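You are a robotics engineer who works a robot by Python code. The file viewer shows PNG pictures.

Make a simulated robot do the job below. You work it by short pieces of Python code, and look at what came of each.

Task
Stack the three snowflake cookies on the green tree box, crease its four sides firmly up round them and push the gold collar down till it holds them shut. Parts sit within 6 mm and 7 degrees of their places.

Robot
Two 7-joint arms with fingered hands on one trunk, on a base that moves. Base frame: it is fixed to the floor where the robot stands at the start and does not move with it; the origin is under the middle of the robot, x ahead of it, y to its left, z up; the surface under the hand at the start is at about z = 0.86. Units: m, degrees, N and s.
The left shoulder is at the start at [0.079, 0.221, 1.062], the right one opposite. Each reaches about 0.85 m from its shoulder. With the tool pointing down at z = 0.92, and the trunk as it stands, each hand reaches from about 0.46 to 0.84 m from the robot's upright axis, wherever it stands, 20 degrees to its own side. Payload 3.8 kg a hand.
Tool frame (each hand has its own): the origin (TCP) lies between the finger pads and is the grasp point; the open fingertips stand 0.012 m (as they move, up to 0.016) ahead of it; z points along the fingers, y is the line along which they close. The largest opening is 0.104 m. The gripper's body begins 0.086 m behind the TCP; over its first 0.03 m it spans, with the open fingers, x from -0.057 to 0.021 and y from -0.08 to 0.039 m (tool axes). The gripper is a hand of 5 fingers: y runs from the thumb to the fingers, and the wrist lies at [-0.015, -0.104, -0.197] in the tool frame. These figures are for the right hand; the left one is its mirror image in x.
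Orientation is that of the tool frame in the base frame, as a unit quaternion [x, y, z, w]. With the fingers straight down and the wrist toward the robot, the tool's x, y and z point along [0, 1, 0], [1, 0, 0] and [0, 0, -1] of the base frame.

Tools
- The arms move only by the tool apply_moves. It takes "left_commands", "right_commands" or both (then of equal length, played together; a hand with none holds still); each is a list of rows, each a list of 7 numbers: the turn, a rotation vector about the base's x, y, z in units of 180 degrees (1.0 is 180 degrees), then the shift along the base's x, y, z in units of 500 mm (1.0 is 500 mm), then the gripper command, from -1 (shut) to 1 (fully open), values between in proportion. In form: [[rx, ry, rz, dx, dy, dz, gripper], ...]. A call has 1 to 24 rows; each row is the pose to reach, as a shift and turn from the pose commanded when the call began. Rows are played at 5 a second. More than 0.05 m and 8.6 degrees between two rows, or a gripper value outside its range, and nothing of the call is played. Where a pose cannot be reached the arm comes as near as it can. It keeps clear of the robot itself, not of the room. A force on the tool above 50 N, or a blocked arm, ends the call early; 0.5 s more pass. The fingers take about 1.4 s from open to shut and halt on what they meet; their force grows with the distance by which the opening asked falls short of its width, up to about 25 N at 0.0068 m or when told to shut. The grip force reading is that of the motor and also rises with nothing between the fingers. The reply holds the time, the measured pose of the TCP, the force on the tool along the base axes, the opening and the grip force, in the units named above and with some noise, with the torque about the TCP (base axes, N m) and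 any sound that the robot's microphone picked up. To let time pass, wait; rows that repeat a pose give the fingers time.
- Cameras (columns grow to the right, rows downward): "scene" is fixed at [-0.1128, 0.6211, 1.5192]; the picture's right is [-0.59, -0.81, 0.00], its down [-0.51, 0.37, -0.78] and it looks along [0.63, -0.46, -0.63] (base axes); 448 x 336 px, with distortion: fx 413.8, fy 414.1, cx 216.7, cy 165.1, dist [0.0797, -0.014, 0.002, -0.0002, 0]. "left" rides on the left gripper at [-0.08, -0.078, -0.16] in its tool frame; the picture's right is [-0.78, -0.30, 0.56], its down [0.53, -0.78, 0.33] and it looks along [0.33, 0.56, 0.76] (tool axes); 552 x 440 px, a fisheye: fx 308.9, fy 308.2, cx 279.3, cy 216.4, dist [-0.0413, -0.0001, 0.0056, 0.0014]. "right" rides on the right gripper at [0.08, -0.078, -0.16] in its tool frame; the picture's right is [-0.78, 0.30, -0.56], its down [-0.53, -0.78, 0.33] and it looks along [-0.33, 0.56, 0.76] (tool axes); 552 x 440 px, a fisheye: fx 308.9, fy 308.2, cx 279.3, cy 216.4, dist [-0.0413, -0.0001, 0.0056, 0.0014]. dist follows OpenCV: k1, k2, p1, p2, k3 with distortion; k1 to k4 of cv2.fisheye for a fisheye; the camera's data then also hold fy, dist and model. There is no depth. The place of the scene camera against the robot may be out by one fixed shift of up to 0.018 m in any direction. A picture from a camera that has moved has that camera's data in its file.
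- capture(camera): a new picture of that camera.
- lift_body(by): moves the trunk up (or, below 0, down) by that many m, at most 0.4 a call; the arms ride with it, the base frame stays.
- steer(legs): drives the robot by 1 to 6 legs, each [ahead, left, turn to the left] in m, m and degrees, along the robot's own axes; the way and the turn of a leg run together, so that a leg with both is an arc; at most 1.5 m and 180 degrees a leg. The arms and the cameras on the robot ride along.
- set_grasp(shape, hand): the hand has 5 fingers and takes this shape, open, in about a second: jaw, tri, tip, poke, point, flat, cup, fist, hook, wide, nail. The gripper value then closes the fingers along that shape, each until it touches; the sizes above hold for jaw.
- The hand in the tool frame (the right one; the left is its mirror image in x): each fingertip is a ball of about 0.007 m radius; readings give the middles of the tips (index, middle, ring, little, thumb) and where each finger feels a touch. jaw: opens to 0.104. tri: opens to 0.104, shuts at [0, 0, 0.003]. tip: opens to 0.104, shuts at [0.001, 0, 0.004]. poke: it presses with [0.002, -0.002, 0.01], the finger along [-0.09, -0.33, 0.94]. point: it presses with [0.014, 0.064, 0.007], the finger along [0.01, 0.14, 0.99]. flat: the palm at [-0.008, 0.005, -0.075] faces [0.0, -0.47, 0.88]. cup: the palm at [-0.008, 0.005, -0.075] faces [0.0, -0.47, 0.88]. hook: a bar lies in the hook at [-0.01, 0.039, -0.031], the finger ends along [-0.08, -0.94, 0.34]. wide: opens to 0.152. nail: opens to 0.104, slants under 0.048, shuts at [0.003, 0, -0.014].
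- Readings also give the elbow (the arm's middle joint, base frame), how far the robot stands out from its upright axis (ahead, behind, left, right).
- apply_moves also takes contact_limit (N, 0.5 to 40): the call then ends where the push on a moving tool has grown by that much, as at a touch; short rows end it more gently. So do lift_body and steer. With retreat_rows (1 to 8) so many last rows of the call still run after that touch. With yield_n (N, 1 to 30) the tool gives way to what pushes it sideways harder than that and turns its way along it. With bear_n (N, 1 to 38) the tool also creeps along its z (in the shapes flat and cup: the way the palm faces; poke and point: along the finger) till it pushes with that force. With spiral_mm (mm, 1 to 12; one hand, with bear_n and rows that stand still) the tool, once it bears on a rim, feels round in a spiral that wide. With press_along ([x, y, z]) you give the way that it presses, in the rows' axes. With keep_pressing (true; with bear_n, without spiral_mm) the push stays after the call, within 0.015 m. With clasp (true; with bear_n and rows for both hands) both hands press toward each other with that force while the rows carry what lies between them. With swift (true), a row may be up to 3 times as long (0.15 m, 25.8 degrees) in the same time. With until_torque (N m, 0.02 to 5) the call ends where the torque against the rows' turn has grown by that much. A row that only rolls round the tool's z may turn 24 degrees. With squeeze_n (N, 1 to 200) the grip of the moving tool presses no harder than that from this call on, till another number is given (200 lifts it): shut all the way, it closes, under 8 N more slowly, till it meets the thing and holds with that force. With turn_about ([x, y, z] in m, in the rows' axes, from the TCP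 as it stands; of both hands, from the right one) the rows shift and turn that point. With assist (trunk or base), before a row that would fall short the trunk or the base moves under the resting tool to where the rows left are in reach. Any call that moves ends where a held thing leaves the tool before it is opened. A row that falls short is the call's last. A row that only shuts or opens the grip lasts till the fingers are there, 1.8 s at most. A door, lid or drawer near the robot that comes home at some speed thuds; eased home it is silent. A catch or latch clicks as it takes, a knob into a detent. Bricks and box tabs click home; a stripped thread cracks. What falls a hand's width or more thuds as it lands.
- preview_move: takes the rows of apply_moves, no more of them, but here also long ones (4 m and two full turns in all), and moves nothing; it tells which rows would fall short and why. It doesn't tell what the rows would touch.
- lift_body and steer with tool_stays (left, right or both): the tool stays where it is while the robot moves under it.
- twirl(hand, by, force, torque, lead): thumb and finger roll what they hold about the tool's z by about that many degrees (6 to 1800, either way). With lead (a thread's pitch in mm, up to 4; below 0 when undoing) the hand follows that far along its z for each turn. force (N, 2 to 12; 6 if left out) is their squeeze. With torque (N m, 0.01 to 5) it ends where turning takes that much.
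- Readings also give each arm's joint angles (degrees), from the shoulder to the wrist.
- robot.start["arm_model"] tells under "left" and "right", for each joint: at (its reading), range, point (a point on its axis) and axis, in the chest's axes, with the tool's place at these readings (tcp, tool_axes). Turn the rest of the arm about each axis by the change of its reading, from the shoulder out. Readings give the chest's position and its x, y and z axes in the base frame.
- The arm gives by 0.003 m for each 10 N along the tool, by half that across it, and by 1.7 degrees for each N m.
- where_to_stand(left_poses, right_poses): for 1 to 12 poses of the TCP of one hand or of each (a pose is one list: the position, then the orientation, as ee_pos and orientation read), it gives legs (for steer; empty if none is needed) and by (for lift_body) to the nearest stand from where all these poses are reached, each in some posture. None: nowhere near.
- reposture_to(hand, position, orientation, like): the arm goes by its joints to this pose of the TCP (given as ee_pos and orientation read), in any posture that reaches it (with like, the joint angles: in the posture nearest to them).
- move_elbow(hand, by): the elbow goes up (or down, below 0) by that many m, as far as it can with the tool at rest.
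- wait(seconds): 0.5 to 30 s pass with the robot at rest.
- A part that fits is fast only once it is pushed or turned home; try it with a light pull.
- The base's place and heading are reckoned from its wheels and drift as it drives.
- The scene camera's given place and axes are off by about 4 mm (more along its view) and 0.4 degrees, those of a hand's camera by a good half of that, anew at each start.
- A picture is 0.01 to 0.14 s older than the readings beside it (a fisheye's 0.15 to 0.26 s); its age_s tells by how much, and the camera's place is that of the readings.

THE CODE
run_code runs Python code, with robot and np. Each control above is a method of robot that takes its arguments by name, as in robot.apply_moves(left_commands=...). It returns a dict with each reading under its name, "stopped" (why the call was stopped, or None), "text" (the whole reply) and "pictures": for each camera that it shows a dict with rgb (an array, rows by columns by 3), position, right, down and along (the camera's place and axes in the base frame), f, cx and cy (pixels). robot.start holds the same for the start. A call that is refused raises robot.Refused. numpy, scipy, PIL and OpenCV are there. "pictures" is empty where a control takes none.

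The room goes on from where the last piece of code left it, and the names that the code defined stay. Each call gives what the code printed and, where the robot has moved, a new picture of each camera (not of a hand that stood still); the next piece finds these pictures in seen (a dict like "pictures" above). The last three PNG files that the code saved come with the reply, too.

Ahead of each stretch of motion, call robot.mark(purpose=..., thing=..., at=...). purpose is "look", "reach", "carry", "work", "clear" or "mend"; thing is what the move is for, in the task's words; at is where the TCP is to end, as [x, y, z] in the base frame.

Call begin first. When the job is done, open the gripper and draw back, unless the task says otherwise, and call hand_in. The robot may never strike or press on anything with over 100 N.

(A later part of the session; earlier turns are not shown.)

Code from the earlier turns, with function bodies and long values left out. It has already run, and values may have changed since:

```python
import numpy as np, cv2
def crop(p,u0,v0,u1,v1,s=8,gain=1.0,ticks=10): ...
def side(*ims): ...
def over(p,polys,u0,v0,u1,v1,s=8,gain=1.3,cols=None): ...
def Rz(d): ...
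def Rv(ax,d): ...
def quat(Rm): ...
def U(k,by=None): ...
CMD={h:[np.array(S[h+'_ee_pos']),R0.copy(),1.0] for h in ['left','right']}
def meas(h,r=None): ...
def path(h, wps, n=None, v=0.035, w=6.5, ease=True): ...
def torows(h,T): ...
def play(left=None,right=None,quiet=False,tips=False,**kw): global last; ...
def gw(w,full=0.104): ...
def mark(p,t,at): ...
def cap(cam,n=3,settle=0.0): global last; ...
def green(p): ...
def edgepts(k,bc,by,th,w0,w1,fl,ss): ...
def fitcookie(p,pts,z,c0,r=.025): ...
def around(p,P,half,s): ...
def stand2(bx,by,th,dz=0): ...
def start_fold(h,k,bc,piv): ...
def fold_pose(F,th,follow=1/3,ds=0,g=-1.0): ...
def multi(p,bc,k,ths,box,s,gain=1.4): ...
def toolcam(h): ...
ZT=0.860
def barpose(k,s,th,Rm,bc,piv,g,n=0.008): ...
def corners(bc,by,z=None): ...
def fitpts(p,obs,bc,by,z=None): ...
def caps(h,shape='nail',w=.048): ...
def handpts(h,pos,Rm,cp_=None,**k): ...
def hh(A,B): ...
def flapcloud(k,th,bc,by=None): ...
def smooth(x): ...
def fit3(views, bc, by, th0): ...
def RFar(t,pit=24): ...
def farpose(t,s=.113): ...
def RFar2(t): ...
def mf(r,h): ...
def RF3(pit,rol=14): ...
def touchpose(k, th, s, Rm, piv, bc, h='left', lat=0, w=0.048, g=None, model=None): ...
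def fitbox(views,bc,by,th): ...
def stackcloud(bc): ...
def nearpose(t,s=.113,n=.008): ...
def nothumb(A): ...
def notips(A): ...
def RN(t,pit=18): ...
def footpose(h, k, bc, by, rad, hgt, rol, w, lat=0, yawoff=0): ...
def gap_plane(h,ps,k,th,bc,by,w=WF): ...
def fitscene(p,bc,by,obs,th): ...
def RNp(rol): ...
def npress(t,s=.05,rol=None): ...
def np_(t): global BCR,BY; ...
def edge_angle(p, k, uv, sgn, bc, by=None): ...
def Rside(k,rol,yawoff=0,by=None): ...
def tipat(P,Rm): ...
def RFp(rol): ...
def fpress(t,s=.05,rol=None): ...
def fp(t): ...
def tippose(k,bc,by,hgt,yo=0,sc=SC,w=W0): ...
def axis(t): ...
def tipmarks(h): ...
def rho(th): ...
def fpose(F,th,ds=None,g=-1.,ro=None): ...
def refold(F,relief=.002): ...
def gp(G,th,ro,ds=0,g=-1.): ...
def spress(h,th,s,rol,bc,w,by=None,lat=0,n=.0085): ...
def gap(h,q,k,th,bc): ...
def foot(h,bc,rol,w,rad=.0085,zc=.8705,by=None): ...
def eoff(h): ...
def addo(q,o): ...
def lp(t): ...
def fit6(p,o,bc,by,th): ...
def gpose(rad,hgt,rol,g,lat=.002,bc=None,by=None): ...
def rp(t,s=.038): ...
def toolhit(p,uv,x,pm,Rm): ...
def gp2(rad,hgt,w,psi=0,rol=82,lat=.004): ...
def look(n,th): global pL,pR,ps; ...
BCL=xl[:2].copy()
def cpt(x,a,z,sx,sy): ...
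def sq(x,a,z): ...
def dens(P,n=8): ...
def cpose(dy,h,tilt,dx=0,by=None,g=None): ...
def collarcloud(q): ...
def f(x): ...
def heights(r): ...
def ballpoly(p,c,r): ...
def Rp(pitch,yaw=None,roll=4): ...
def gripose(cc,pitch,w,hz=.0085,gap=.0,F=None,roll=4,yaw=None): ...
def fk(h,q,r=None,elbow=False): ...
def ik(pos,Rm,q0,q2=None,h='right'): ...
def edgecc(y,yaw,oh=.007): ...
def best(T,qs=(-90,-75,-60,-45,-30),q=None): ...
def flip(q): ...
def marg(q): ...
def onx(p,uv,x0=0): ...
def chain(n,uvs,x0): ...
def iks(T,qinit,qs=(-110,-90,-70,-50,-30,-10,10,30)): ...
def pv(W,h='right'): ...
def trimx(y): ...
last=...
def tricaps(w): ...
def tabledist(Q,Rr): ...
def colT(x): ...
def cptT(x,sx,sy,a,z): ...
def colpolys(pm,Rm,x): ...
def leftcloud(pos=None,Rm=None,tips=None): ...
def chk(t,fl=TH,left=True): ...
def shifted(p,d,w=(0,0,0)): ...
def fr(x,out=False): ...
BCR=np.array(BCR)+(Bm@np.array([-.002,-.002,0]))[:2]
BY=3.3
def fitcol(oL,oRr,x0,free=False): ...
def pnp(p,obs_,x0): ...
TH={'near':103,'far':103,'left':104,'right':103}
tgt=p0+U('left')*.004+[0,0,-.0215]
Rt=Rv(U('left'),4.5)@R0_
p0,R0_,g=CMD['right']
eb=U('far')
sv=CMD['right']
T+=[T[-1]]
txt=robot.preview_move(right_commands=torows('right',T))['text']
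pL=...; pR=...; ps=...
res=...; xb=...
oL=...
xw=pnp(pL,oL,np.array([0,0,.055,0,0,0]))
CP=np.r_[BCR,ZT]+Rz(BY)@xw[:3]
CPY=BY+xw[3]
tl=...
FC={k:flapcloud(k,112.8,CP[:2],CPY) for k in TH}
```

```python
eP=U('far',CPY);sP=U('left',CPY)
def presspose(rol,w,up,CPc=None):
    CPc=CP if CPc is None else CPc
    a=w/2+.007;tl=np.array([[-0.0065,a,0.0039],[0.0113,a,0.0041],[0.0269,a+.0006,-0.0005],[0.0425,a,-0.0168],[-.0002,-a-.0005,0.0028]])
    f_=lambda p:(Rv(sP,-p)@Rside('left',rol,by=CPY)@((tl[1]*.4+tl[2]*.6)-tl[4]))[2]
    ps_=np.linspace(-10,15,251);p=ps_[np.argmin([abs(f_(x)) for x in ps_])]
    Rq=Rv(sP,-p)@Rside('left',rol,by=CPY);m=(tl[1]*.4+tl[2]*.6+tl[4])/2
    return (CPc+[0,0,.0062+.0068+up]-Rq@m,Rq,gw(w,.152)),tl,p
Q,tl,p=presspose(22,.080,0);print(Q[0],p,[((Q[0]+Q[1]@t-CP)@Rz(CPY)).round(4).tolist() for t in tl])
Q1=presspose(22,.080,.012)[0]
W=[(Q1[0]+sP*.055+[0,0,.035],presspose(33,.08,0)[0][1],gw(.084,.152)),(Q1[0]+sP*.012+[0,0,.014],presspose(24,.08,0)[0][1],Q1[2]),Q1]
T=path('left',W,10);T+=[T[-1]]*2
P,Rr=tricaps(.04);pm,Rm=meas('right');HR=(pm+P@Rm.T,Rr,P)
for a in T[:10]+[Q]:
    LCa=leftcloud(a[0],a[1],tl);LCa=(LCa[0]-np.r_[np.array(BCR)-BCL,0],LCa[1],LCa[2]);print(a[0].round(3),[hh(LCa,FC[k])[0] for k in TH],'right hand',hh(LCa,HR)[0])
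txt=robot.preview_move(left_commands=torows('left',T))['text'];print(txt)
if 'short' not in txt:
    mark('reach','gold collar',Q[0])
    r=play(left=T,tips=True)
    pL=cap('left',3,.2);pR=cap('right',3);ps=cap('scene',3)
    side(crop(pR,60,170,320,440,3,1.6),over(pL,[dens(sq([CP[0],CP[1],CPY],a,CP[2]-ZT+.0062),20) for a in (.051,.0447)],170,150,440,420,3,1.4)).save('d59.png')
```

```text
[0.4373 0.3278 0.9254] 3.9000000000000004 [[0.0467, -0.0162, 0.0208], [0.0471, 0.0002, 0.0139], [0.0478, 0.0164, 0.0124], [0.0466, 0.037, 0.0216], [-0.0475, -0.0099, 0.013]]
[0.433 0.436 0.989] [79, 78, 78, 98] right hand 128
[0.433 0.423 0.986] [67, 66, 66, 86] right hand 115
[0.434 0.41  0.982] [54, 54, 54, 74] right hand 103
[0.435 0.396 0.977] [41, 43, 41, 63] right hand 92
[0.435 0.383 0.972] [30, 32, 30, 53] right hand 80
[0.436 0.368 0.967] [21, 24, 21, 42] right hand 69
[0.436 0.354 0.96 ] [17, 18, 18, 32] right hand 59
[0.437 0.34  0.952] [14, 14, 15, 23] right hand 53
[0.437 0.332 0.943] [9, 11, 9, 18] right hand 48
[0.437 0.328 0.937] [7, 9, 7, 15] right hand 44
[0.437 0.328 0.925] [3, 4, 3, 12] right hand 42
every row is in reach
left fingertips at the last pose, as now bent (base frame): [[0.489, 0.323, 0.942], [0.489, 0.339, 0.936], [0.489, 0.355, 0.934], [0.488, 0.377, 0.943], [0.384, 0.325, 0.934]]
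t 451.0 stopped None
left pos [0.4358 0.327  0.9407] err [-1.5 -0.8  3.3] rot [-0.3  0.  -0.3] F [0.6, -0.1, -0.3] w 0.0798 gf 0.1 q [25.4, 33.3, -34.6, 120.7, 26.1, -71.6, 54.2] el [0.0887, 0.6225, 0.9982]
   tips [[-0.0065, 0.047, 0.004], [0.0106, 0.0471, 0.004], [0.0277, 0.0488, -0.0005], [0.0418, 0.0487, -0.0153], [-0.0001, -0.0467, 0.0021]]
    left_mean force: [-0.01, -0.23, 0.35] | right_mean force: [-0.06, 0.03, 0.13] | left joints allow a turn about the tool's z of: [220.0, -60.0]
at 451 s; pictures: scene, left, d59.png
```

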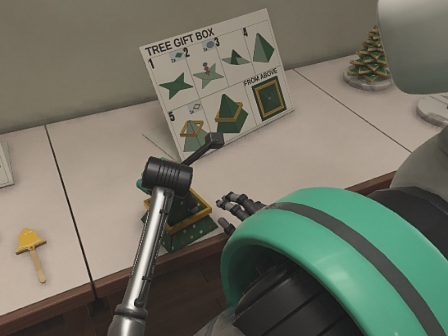

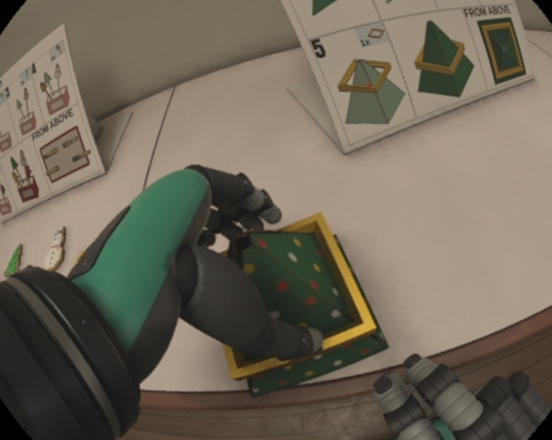

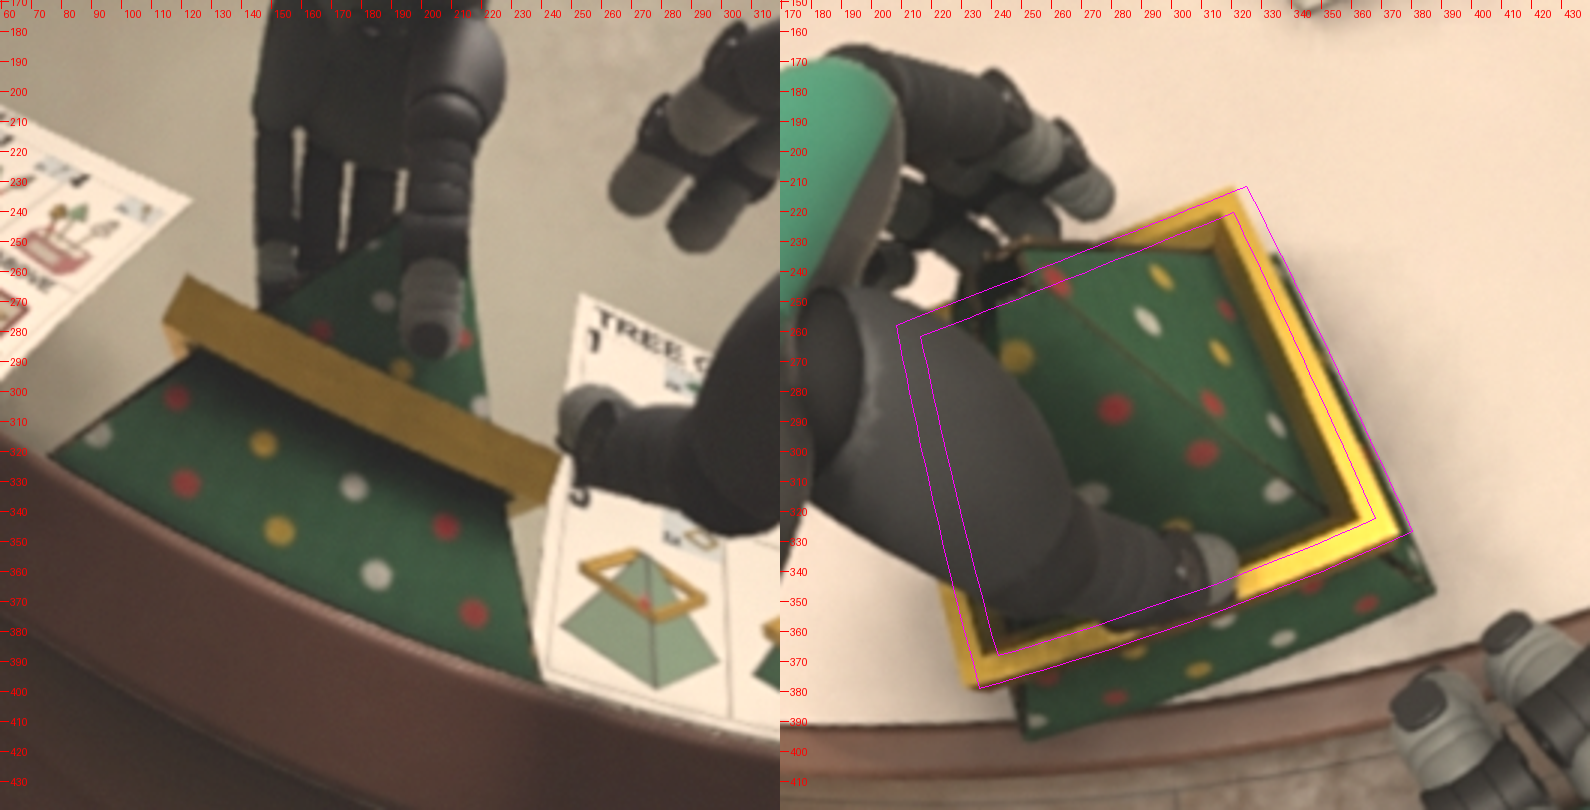

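```python
oL=[((1,-1,.051,.0062),(320.5,211.5)),((-1,-1,.051,.0062),(376.3,327)),((-1,1,.051,.0062),(231,379)),((-1,-1,.0447,.0062),(363.3,321.7)),((1,-1,.0447,.0062),(315.5,219.5)),((-1,1,.0447,.0062),(237.5,368.5))]
xw2=pnp(pL,oL,xw);CP2=np.r_[BCR,ZT]+Rz(BY)@xw2[:3];print(CP2)
d=np.clip(CP2-CP,-.004,.004);d[2]=0
Q=presspose(22,.081,0,CP+d+[.001,0,0])[0]
mark('work','gold collar',Q[0])
T=[(Q[0]+[0,0,z],Q[1],Q[2]) for z in (.009,.006,.003,0,-.002,-.004,-.006,-.008,-.010,-.012)]
r=play(left=T,tips=True,contact_limit=5)
pm,Rm=meas('left',r)
print('touch',[None if t is None else ((pm+Rm@np.array(t)-np.r_[CP2[:2],ZT])@Rz(CPY)).round(4).tolist() for t in r.get('left_touch',[])])
pL=cap('left',3,.3);pR=cap('right',3)
side(crop(pR,60,170,320,440,3,1.6),crop(pL,170,150,440,420,3,1.4)).save('d60.png')
```

```text
[ 0.0041  0.0037  0.0485 -0.789  -0.1536  0.4514] [-0.3 -0.4 -0.2 -0.5  0.2  0.1  0.3  0.5  0.3  0.4 -0.3 -0.1]
[0.4379 0.3398 0.9085]
t 452.8 stopped stopped in row 7 (left hand): the force on the tool changed by as much as was asked; the commanded pose now lies on the row's line, as far along as the tool got
left pos [0.4377 0.3327 0.9299] err [0. 0. 0.] rot [0. 0. 0.] F [0.2, 0.3, 3.2] w 0.0803 gf 0.1 q [24.5, 33.6, -34.5, 119.6, 26.1, -69.8, 53.5] el [0.0851, 0.6235, 0.9943]
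   tips [[-0.0065, 0.047, 0.004], [0.0106, 0.0471, 0.004], [0.0289, 0.0484, 0.0018], [0.0418, 0.0487, -0.0153], [-0.0007, -0.049, 0.0023]]
    left_touch: [-, -, [0.0305, 0.0458, 0.0061], -, [0.0056, -0.0539, 0.0097]] | left joints allow a turn about the tool's z of: [210.0, -60.0] | stopped in row 7 (left hand): the force on the tool changed by as much as was asked; the commanded pose now lies on the row's line, as far along as the tool got
touch [None, None, [0.0465, 0.0187, 0.0557], None, [-0.0535, -0.0053, 0.0554]]
at 454 s; pictures: scene, left, d60.png
```

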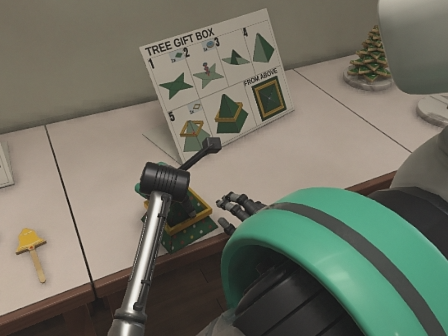

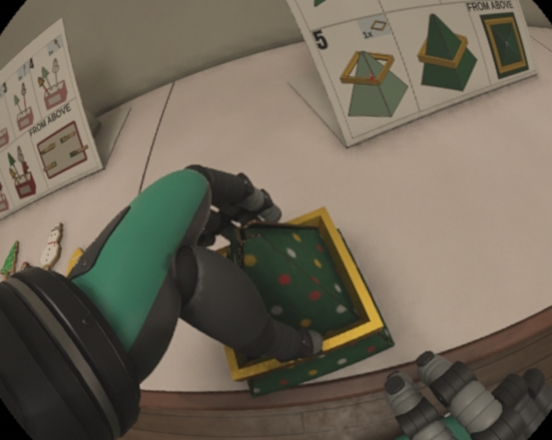

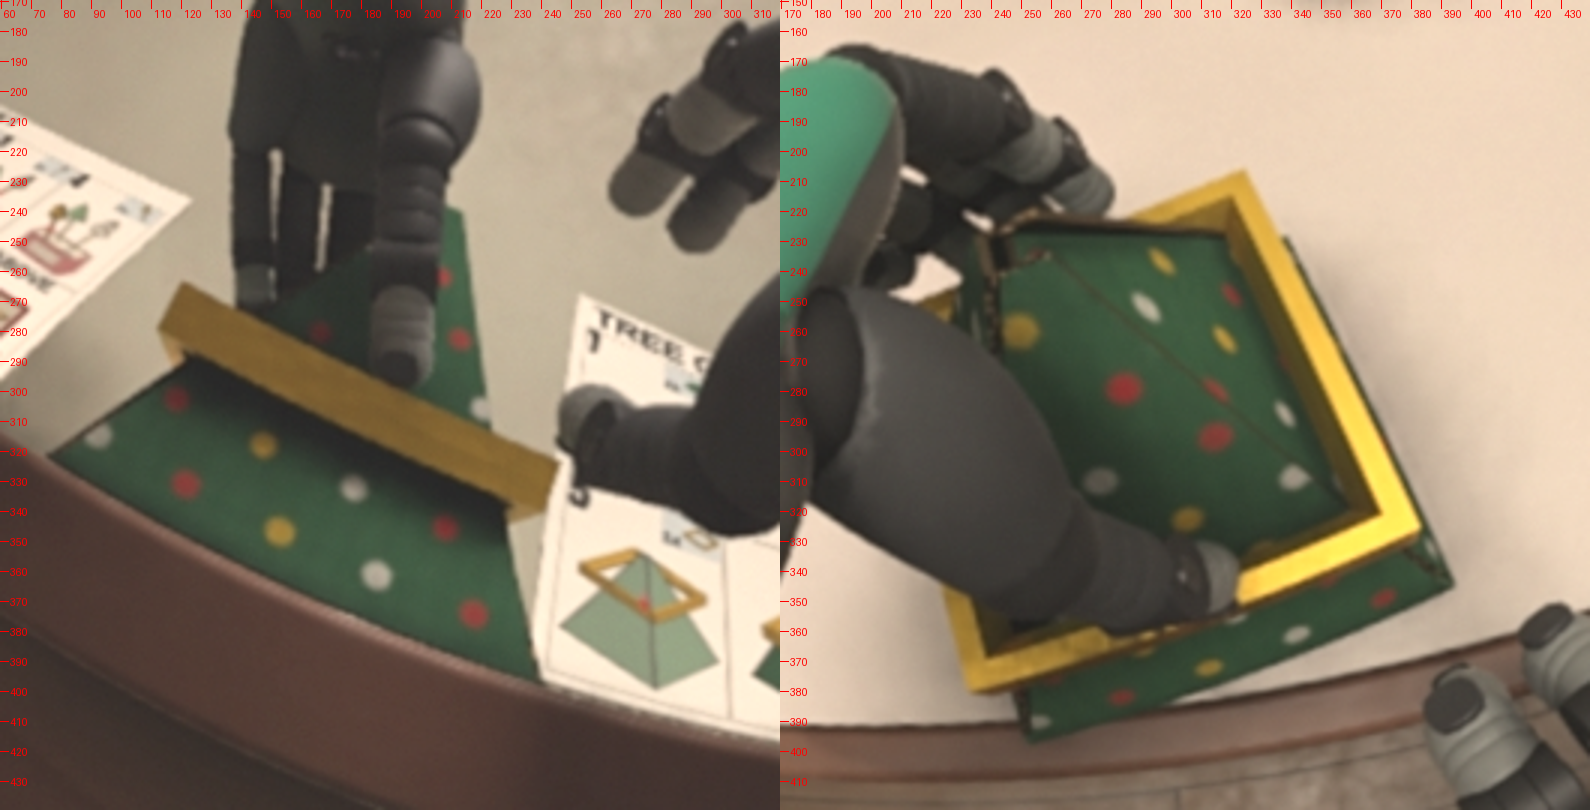

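```python
pR1=pR
p0,R0_,g=CMD['left']
mark('work','gold collar',p0-[0,0,.002])
r=play(left=[(p0,R0_,g)]*6,tips=True,bear_n=7,press_along=[0,0,-1])
pm,Rm=meas('left',r)
print('touch',[None if t is None else ((pm+Rm@np.array(t)-np.r_[CP2[:2],ZT])@Rz(CPY)).round(4).tolist() for t in r.get('left_touch',[])])
pL=cap('left',3,.3);pR=cap('right',3)
side(crop(pR1,60,220,270,410,4,1.6),crop(pR,60,220,270,410,4,1.6)).save('d61.png');crop(pL,200,190,410,410,4,1.5).save('d62.png')
```

```text
t 455.6 stopped None
left pos [0.4366 0.3319 0.9309] err [0. 0. 0.] rot [-0.   0.2 -0. ] F [0.1, 2.3, 7.1] w 0.0798 gf 0.0 q [24.5, 33.6, -34.5, 119.5, 26.2, -69.9, 53.5] el [0.0851, 0.6235, 0.9943]
   tips [[-0.0065, 0.047, 0.004], [0.0106, 0.0471, 0.004], [0.0289, 0.0484, 0.0018], [0.0418, 0.0487, -0.0153], [0.0005, -0.0484, 0.0033]]
    left_mean force: [0.36, 0.71, 5.77] | left_touch: [-, -, [0.0293, 0.0469, 0.0059], -, [0.0063, -0.0538, 0.0107]] | right_mean force: [-0.16, -0.04, 0.16] | left joints allow a turn about the tool's z of: [210.0, -60.0]
touch [None, None, [0.0464, 0.0169, 0.0573], None, [-0.0545, -0.0057, 0.0553]]
at 456 s; pictures: scene, d61.png, d62.png
```

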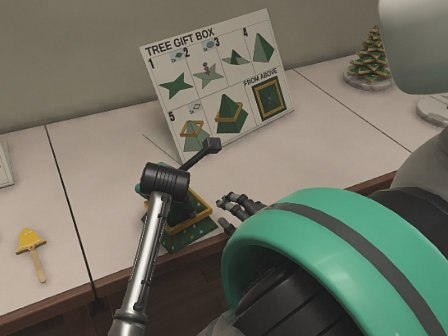

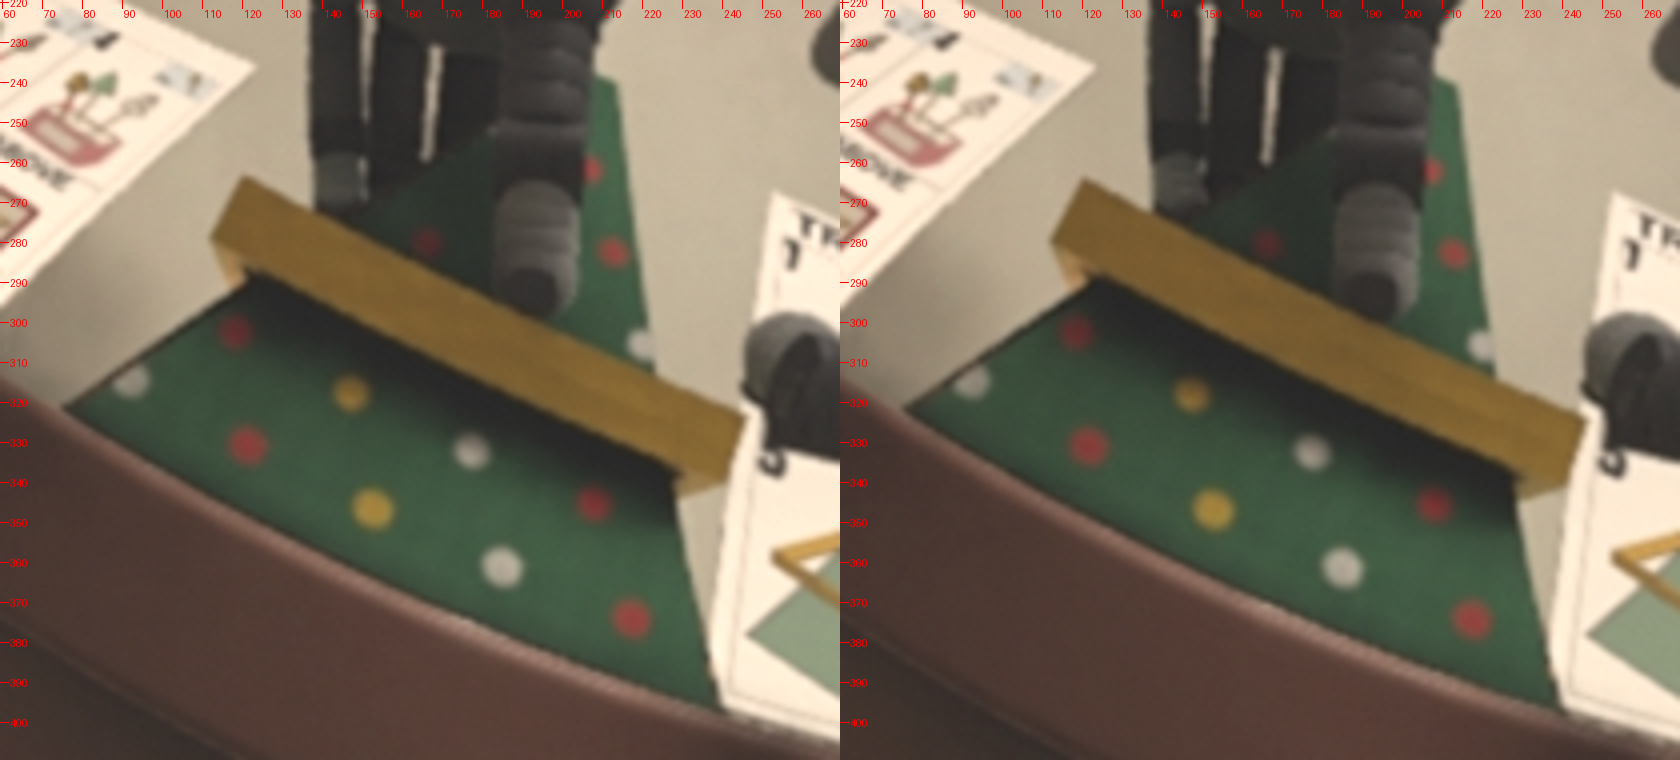

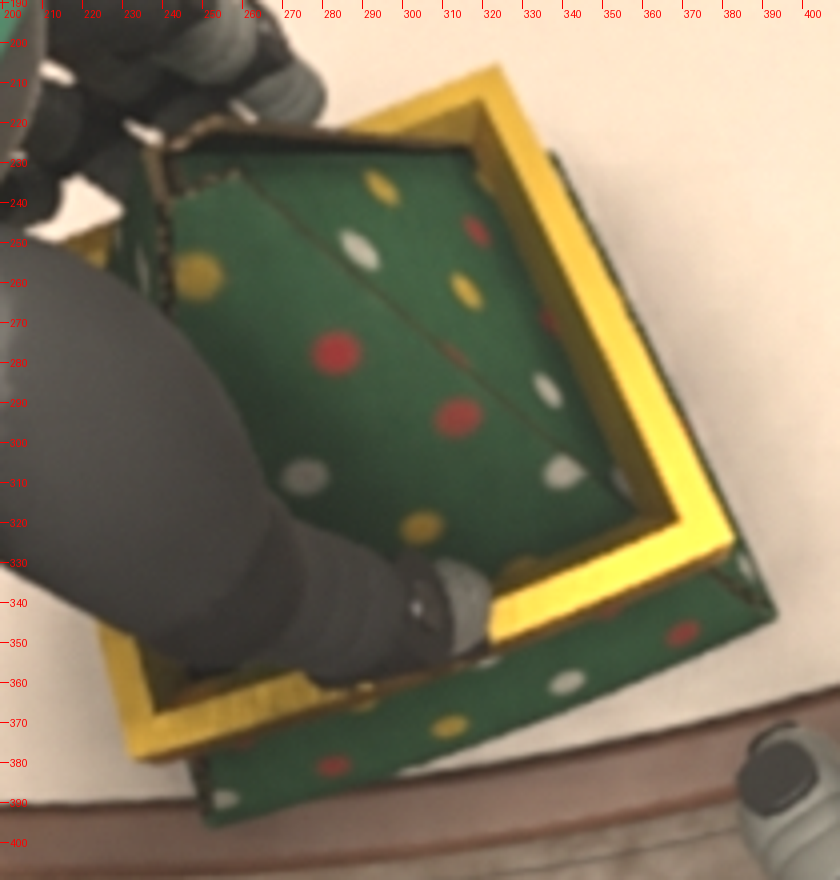

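```python
pl,Rl=meas('left');CMD['left'][0]=pl.copy()
TL=path('left',[(pl+[0,0,.014],None,None),(pl+sP*.022+[0,0,.045],None,gw(.10,.152)),(pl+sP*.115+[-.005,0,.10],Rside('left',30,by=CPY),gw(.11,.152))],12)
p0,R0_,g=CMD['right']
TR=path('right',[(p0+[-.002,-.09,.055],Rz(5)@Rv(U('left'),12)@R0_,1.0)],12)
TL+=[TL[-1]]*2;TR+=[TR[-1]]*2
for a in TL[:7]:
    LCa=leftcloud(a[0],a[1],np.array(last['left_fingertips']));LCa=(LCa[0]-np.r_[np.array(BCR)-BCL,0],LCa[1],LCa[2]);print([hh(LCa,FC[k])[0] for k in TH],end=' ')
txt=robot.preview_move(left_commands=torows('left',TL),right_commands=torows('right',TR))['text'];print(txt)
if 'short' not in txt:
    mark('clear','gold collar',TL[-1][0])
    r=play(left=TL,right=TR)
    pL=cap('left',4,.3);pR=cap('right',4);ps=cap('scene',4)
    side(crop(pR,20,200,230,410,4,1.6),crop(pL,270,240,440,410,5,1.5)).save('d63.png');crop(ps,120,150,240,270,8,1.5).save('d64.png')
```

```text
[8, 9, 9, 17] [14, 14, 15, 20] [21, 19, 20, 26] [25, 24, 25, 33] [31, 30, 30, 40] [40, 37, 37, 47] [52, 48, 48, 56] every row is in reach
left fingertips at the last pose, as now bent (base frame): [[0.476, 0.441, 1.027], [0.475, 0.456, 1.018], [0.475, 0.472, 1.012], [0.476, 0.492, 1.019], [0.38, 0.443, 1.024]]
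right fingertips at the last pose, as now bent (base frame): [[0.346, 0.207, 1.024], [0.351, 0.191, 1.023], [0.295, 0.155, 0.999], [0.293, 0.142, 0.998], [0.339, 0.198, 0.971]]
t 458.8 stopped None
left pos [0.429  0.445  1.0268] err [ 1.5 -1.8 -4.1] rot [ 0.  -0.4  0.2] F [-0.1, -0.7, 0.3] w 0.1064 gf 0.1 q [21.0, 47.4, -9.3, 123.0, 58.2, -73.5, 44.4] el [0.0598, 0.6856, 1.0388]
right pos [0.3408 0.1962 0.999 ] err [-0.3 -0.7  3.1] rot [-0.4  0.2 -0.1] F [-0.7, 0.6, 0.3] w 0.0961 gf 0.0 q [10.1, 52.0, -68.8, 125.0, -104.4, -66.9, 121.9] el [0.0425, -0.1826, 1.0246]
    left_mean force: [0.0, 0.09, 0.3] | right_mean force: [-0.14, -0.29, -0.15] | left joints allow a turn about the tool's z of: [200.0, -130.0] | right joints allow a turn about the tool's z of: [130.0, -80.0]
at 461 s; pictures: scene, right, left, d63.png, d64.png
```

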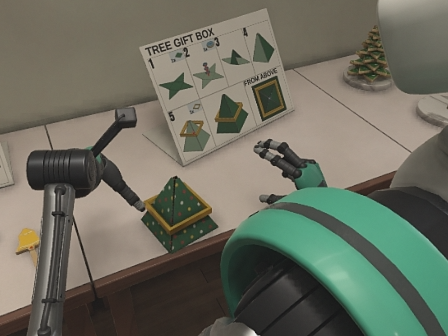

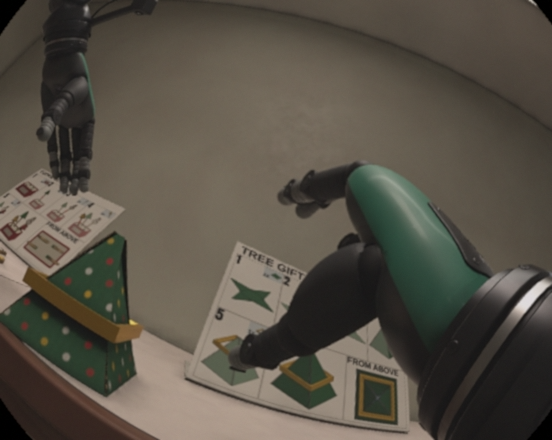

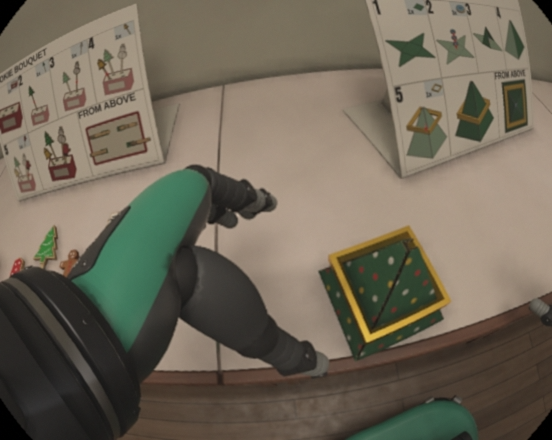

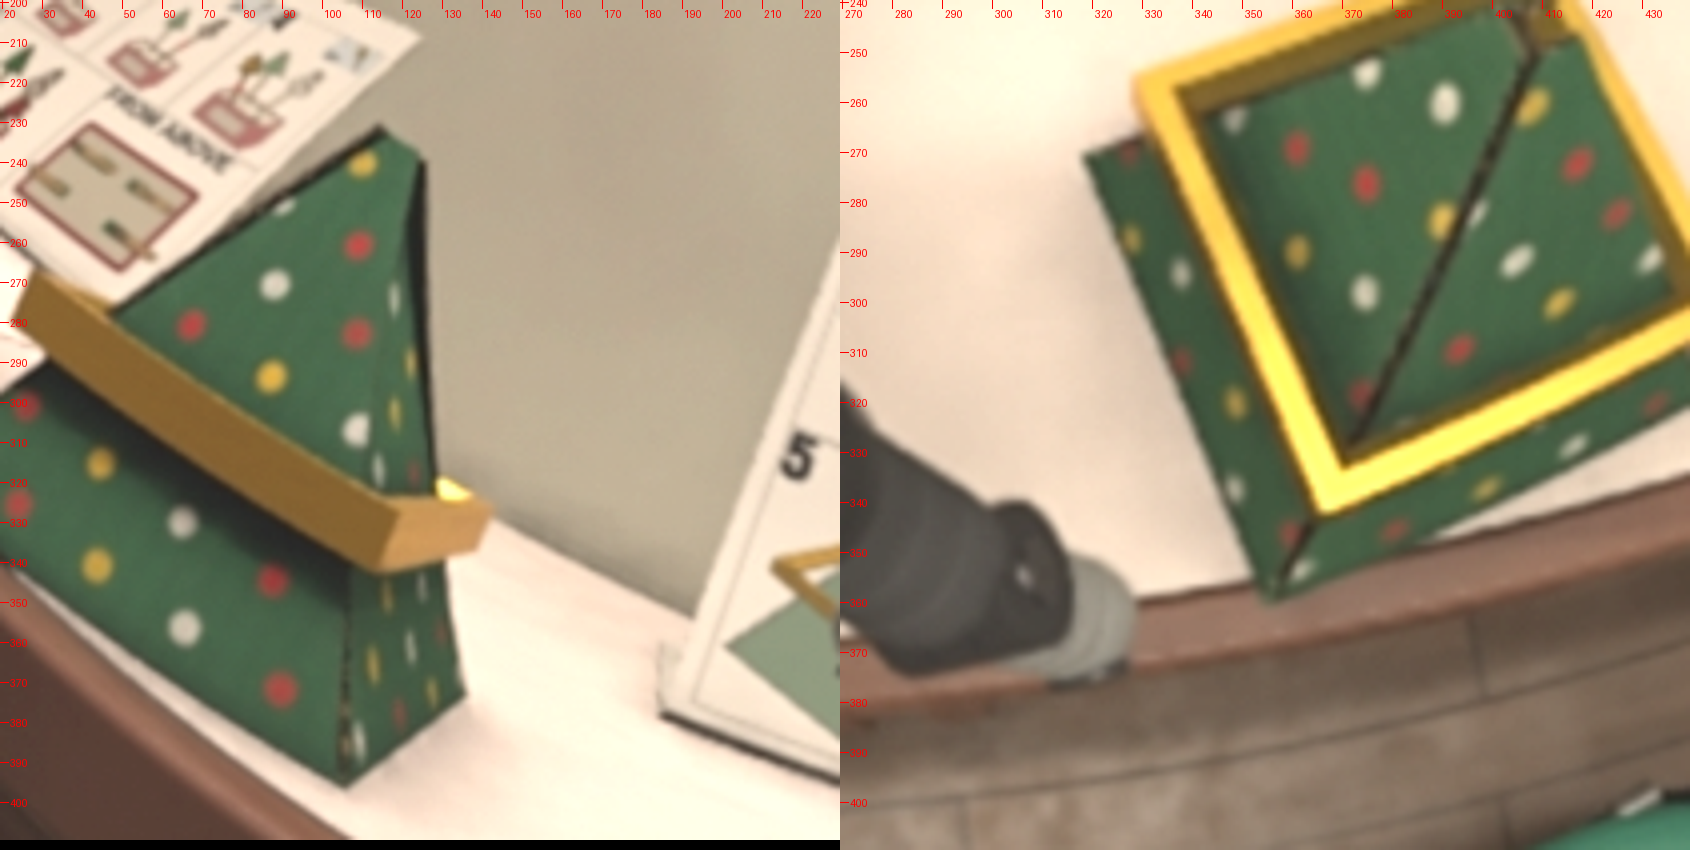

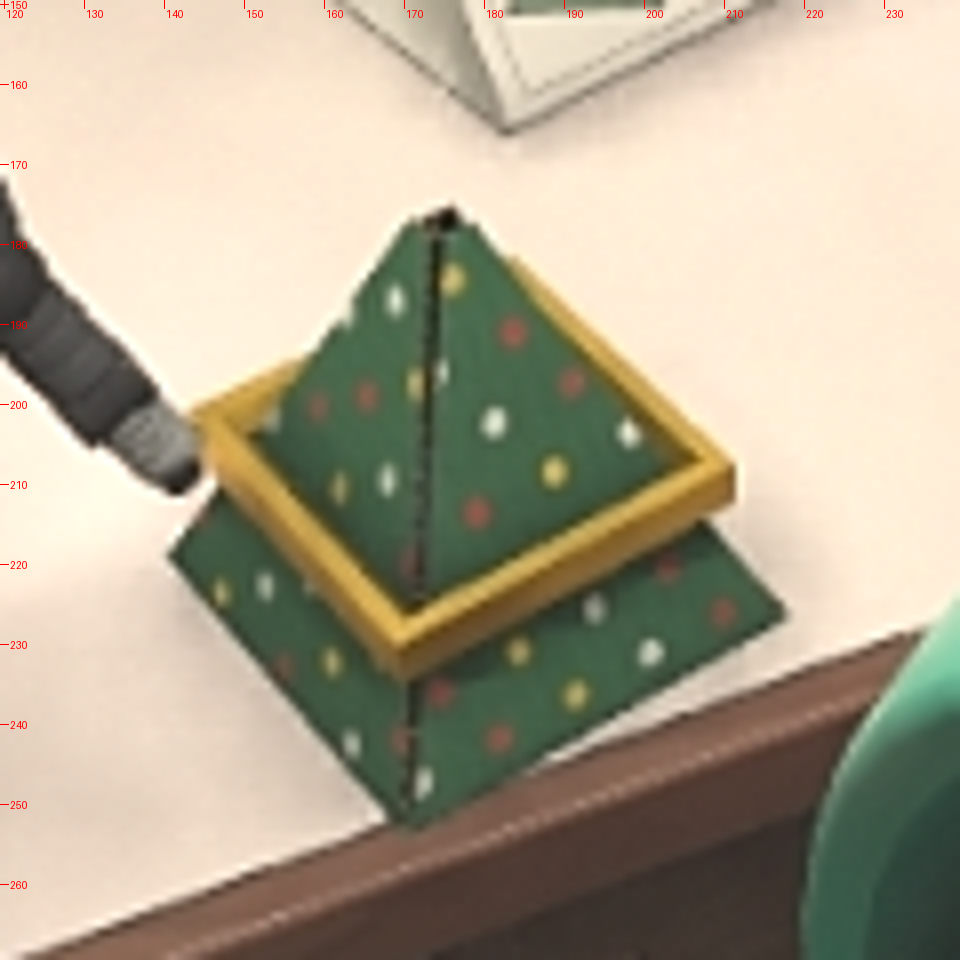

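```python
pa=pL;sa=ps
r=robot.wait(seconds=4);last=r
pL=cap('left',4);ps=cap('scene',4)
side(crop(pa,305,215,465,370,5,1.5),crop(pL,305,215,465,370,5,1.5)).save('d65.png')
s0=robot.start['pictures']['scene']
side(crop(s0,0,0,448,336,2,1.3),crop(ps,0,0,448,336,2,1.3)).save('d66.png')
l0=robot.start['pictures']['left']
side(crop(l0,0,0,552,440,2,1.4),crop(pL,0,0,552,440,2,1.4)).save('d67.png')
```

```text
at 468 s; pictures: scene, d65.png, d66.png
```

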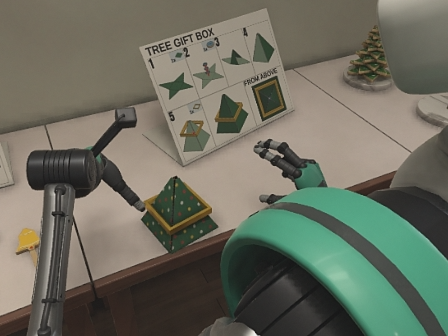

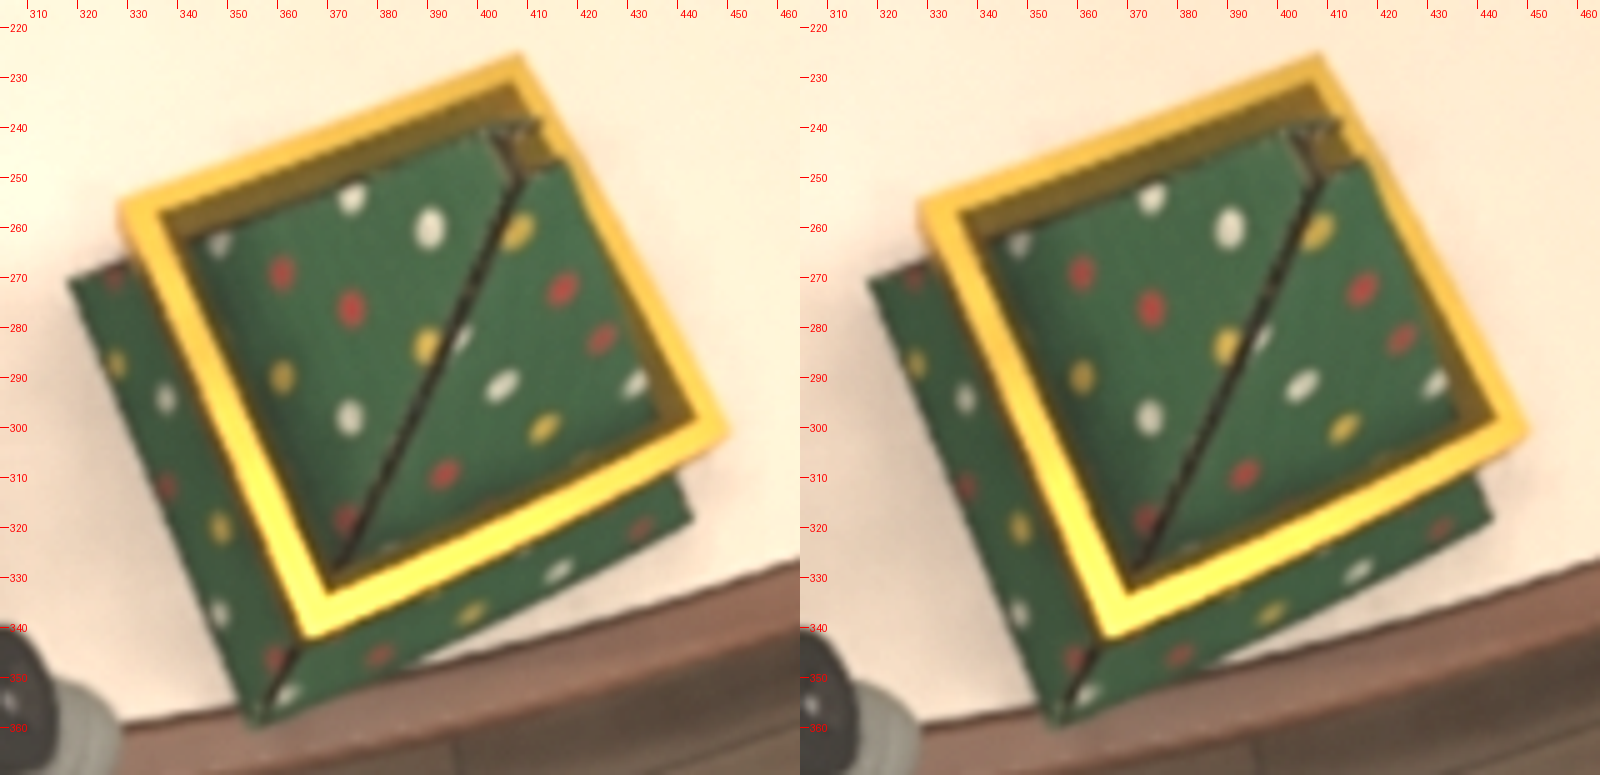

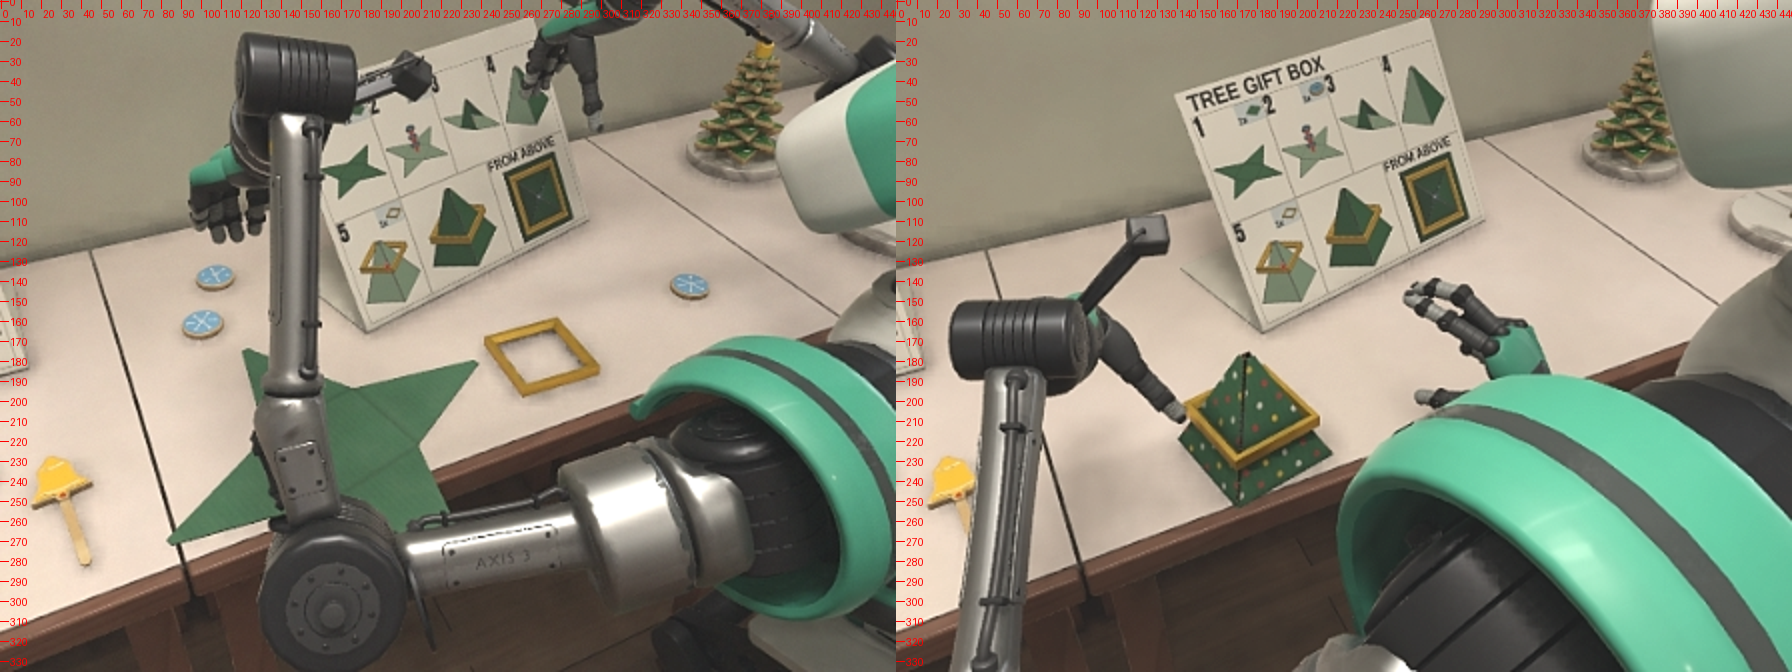

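Request:
hand_in()

```text
Handed in.
```

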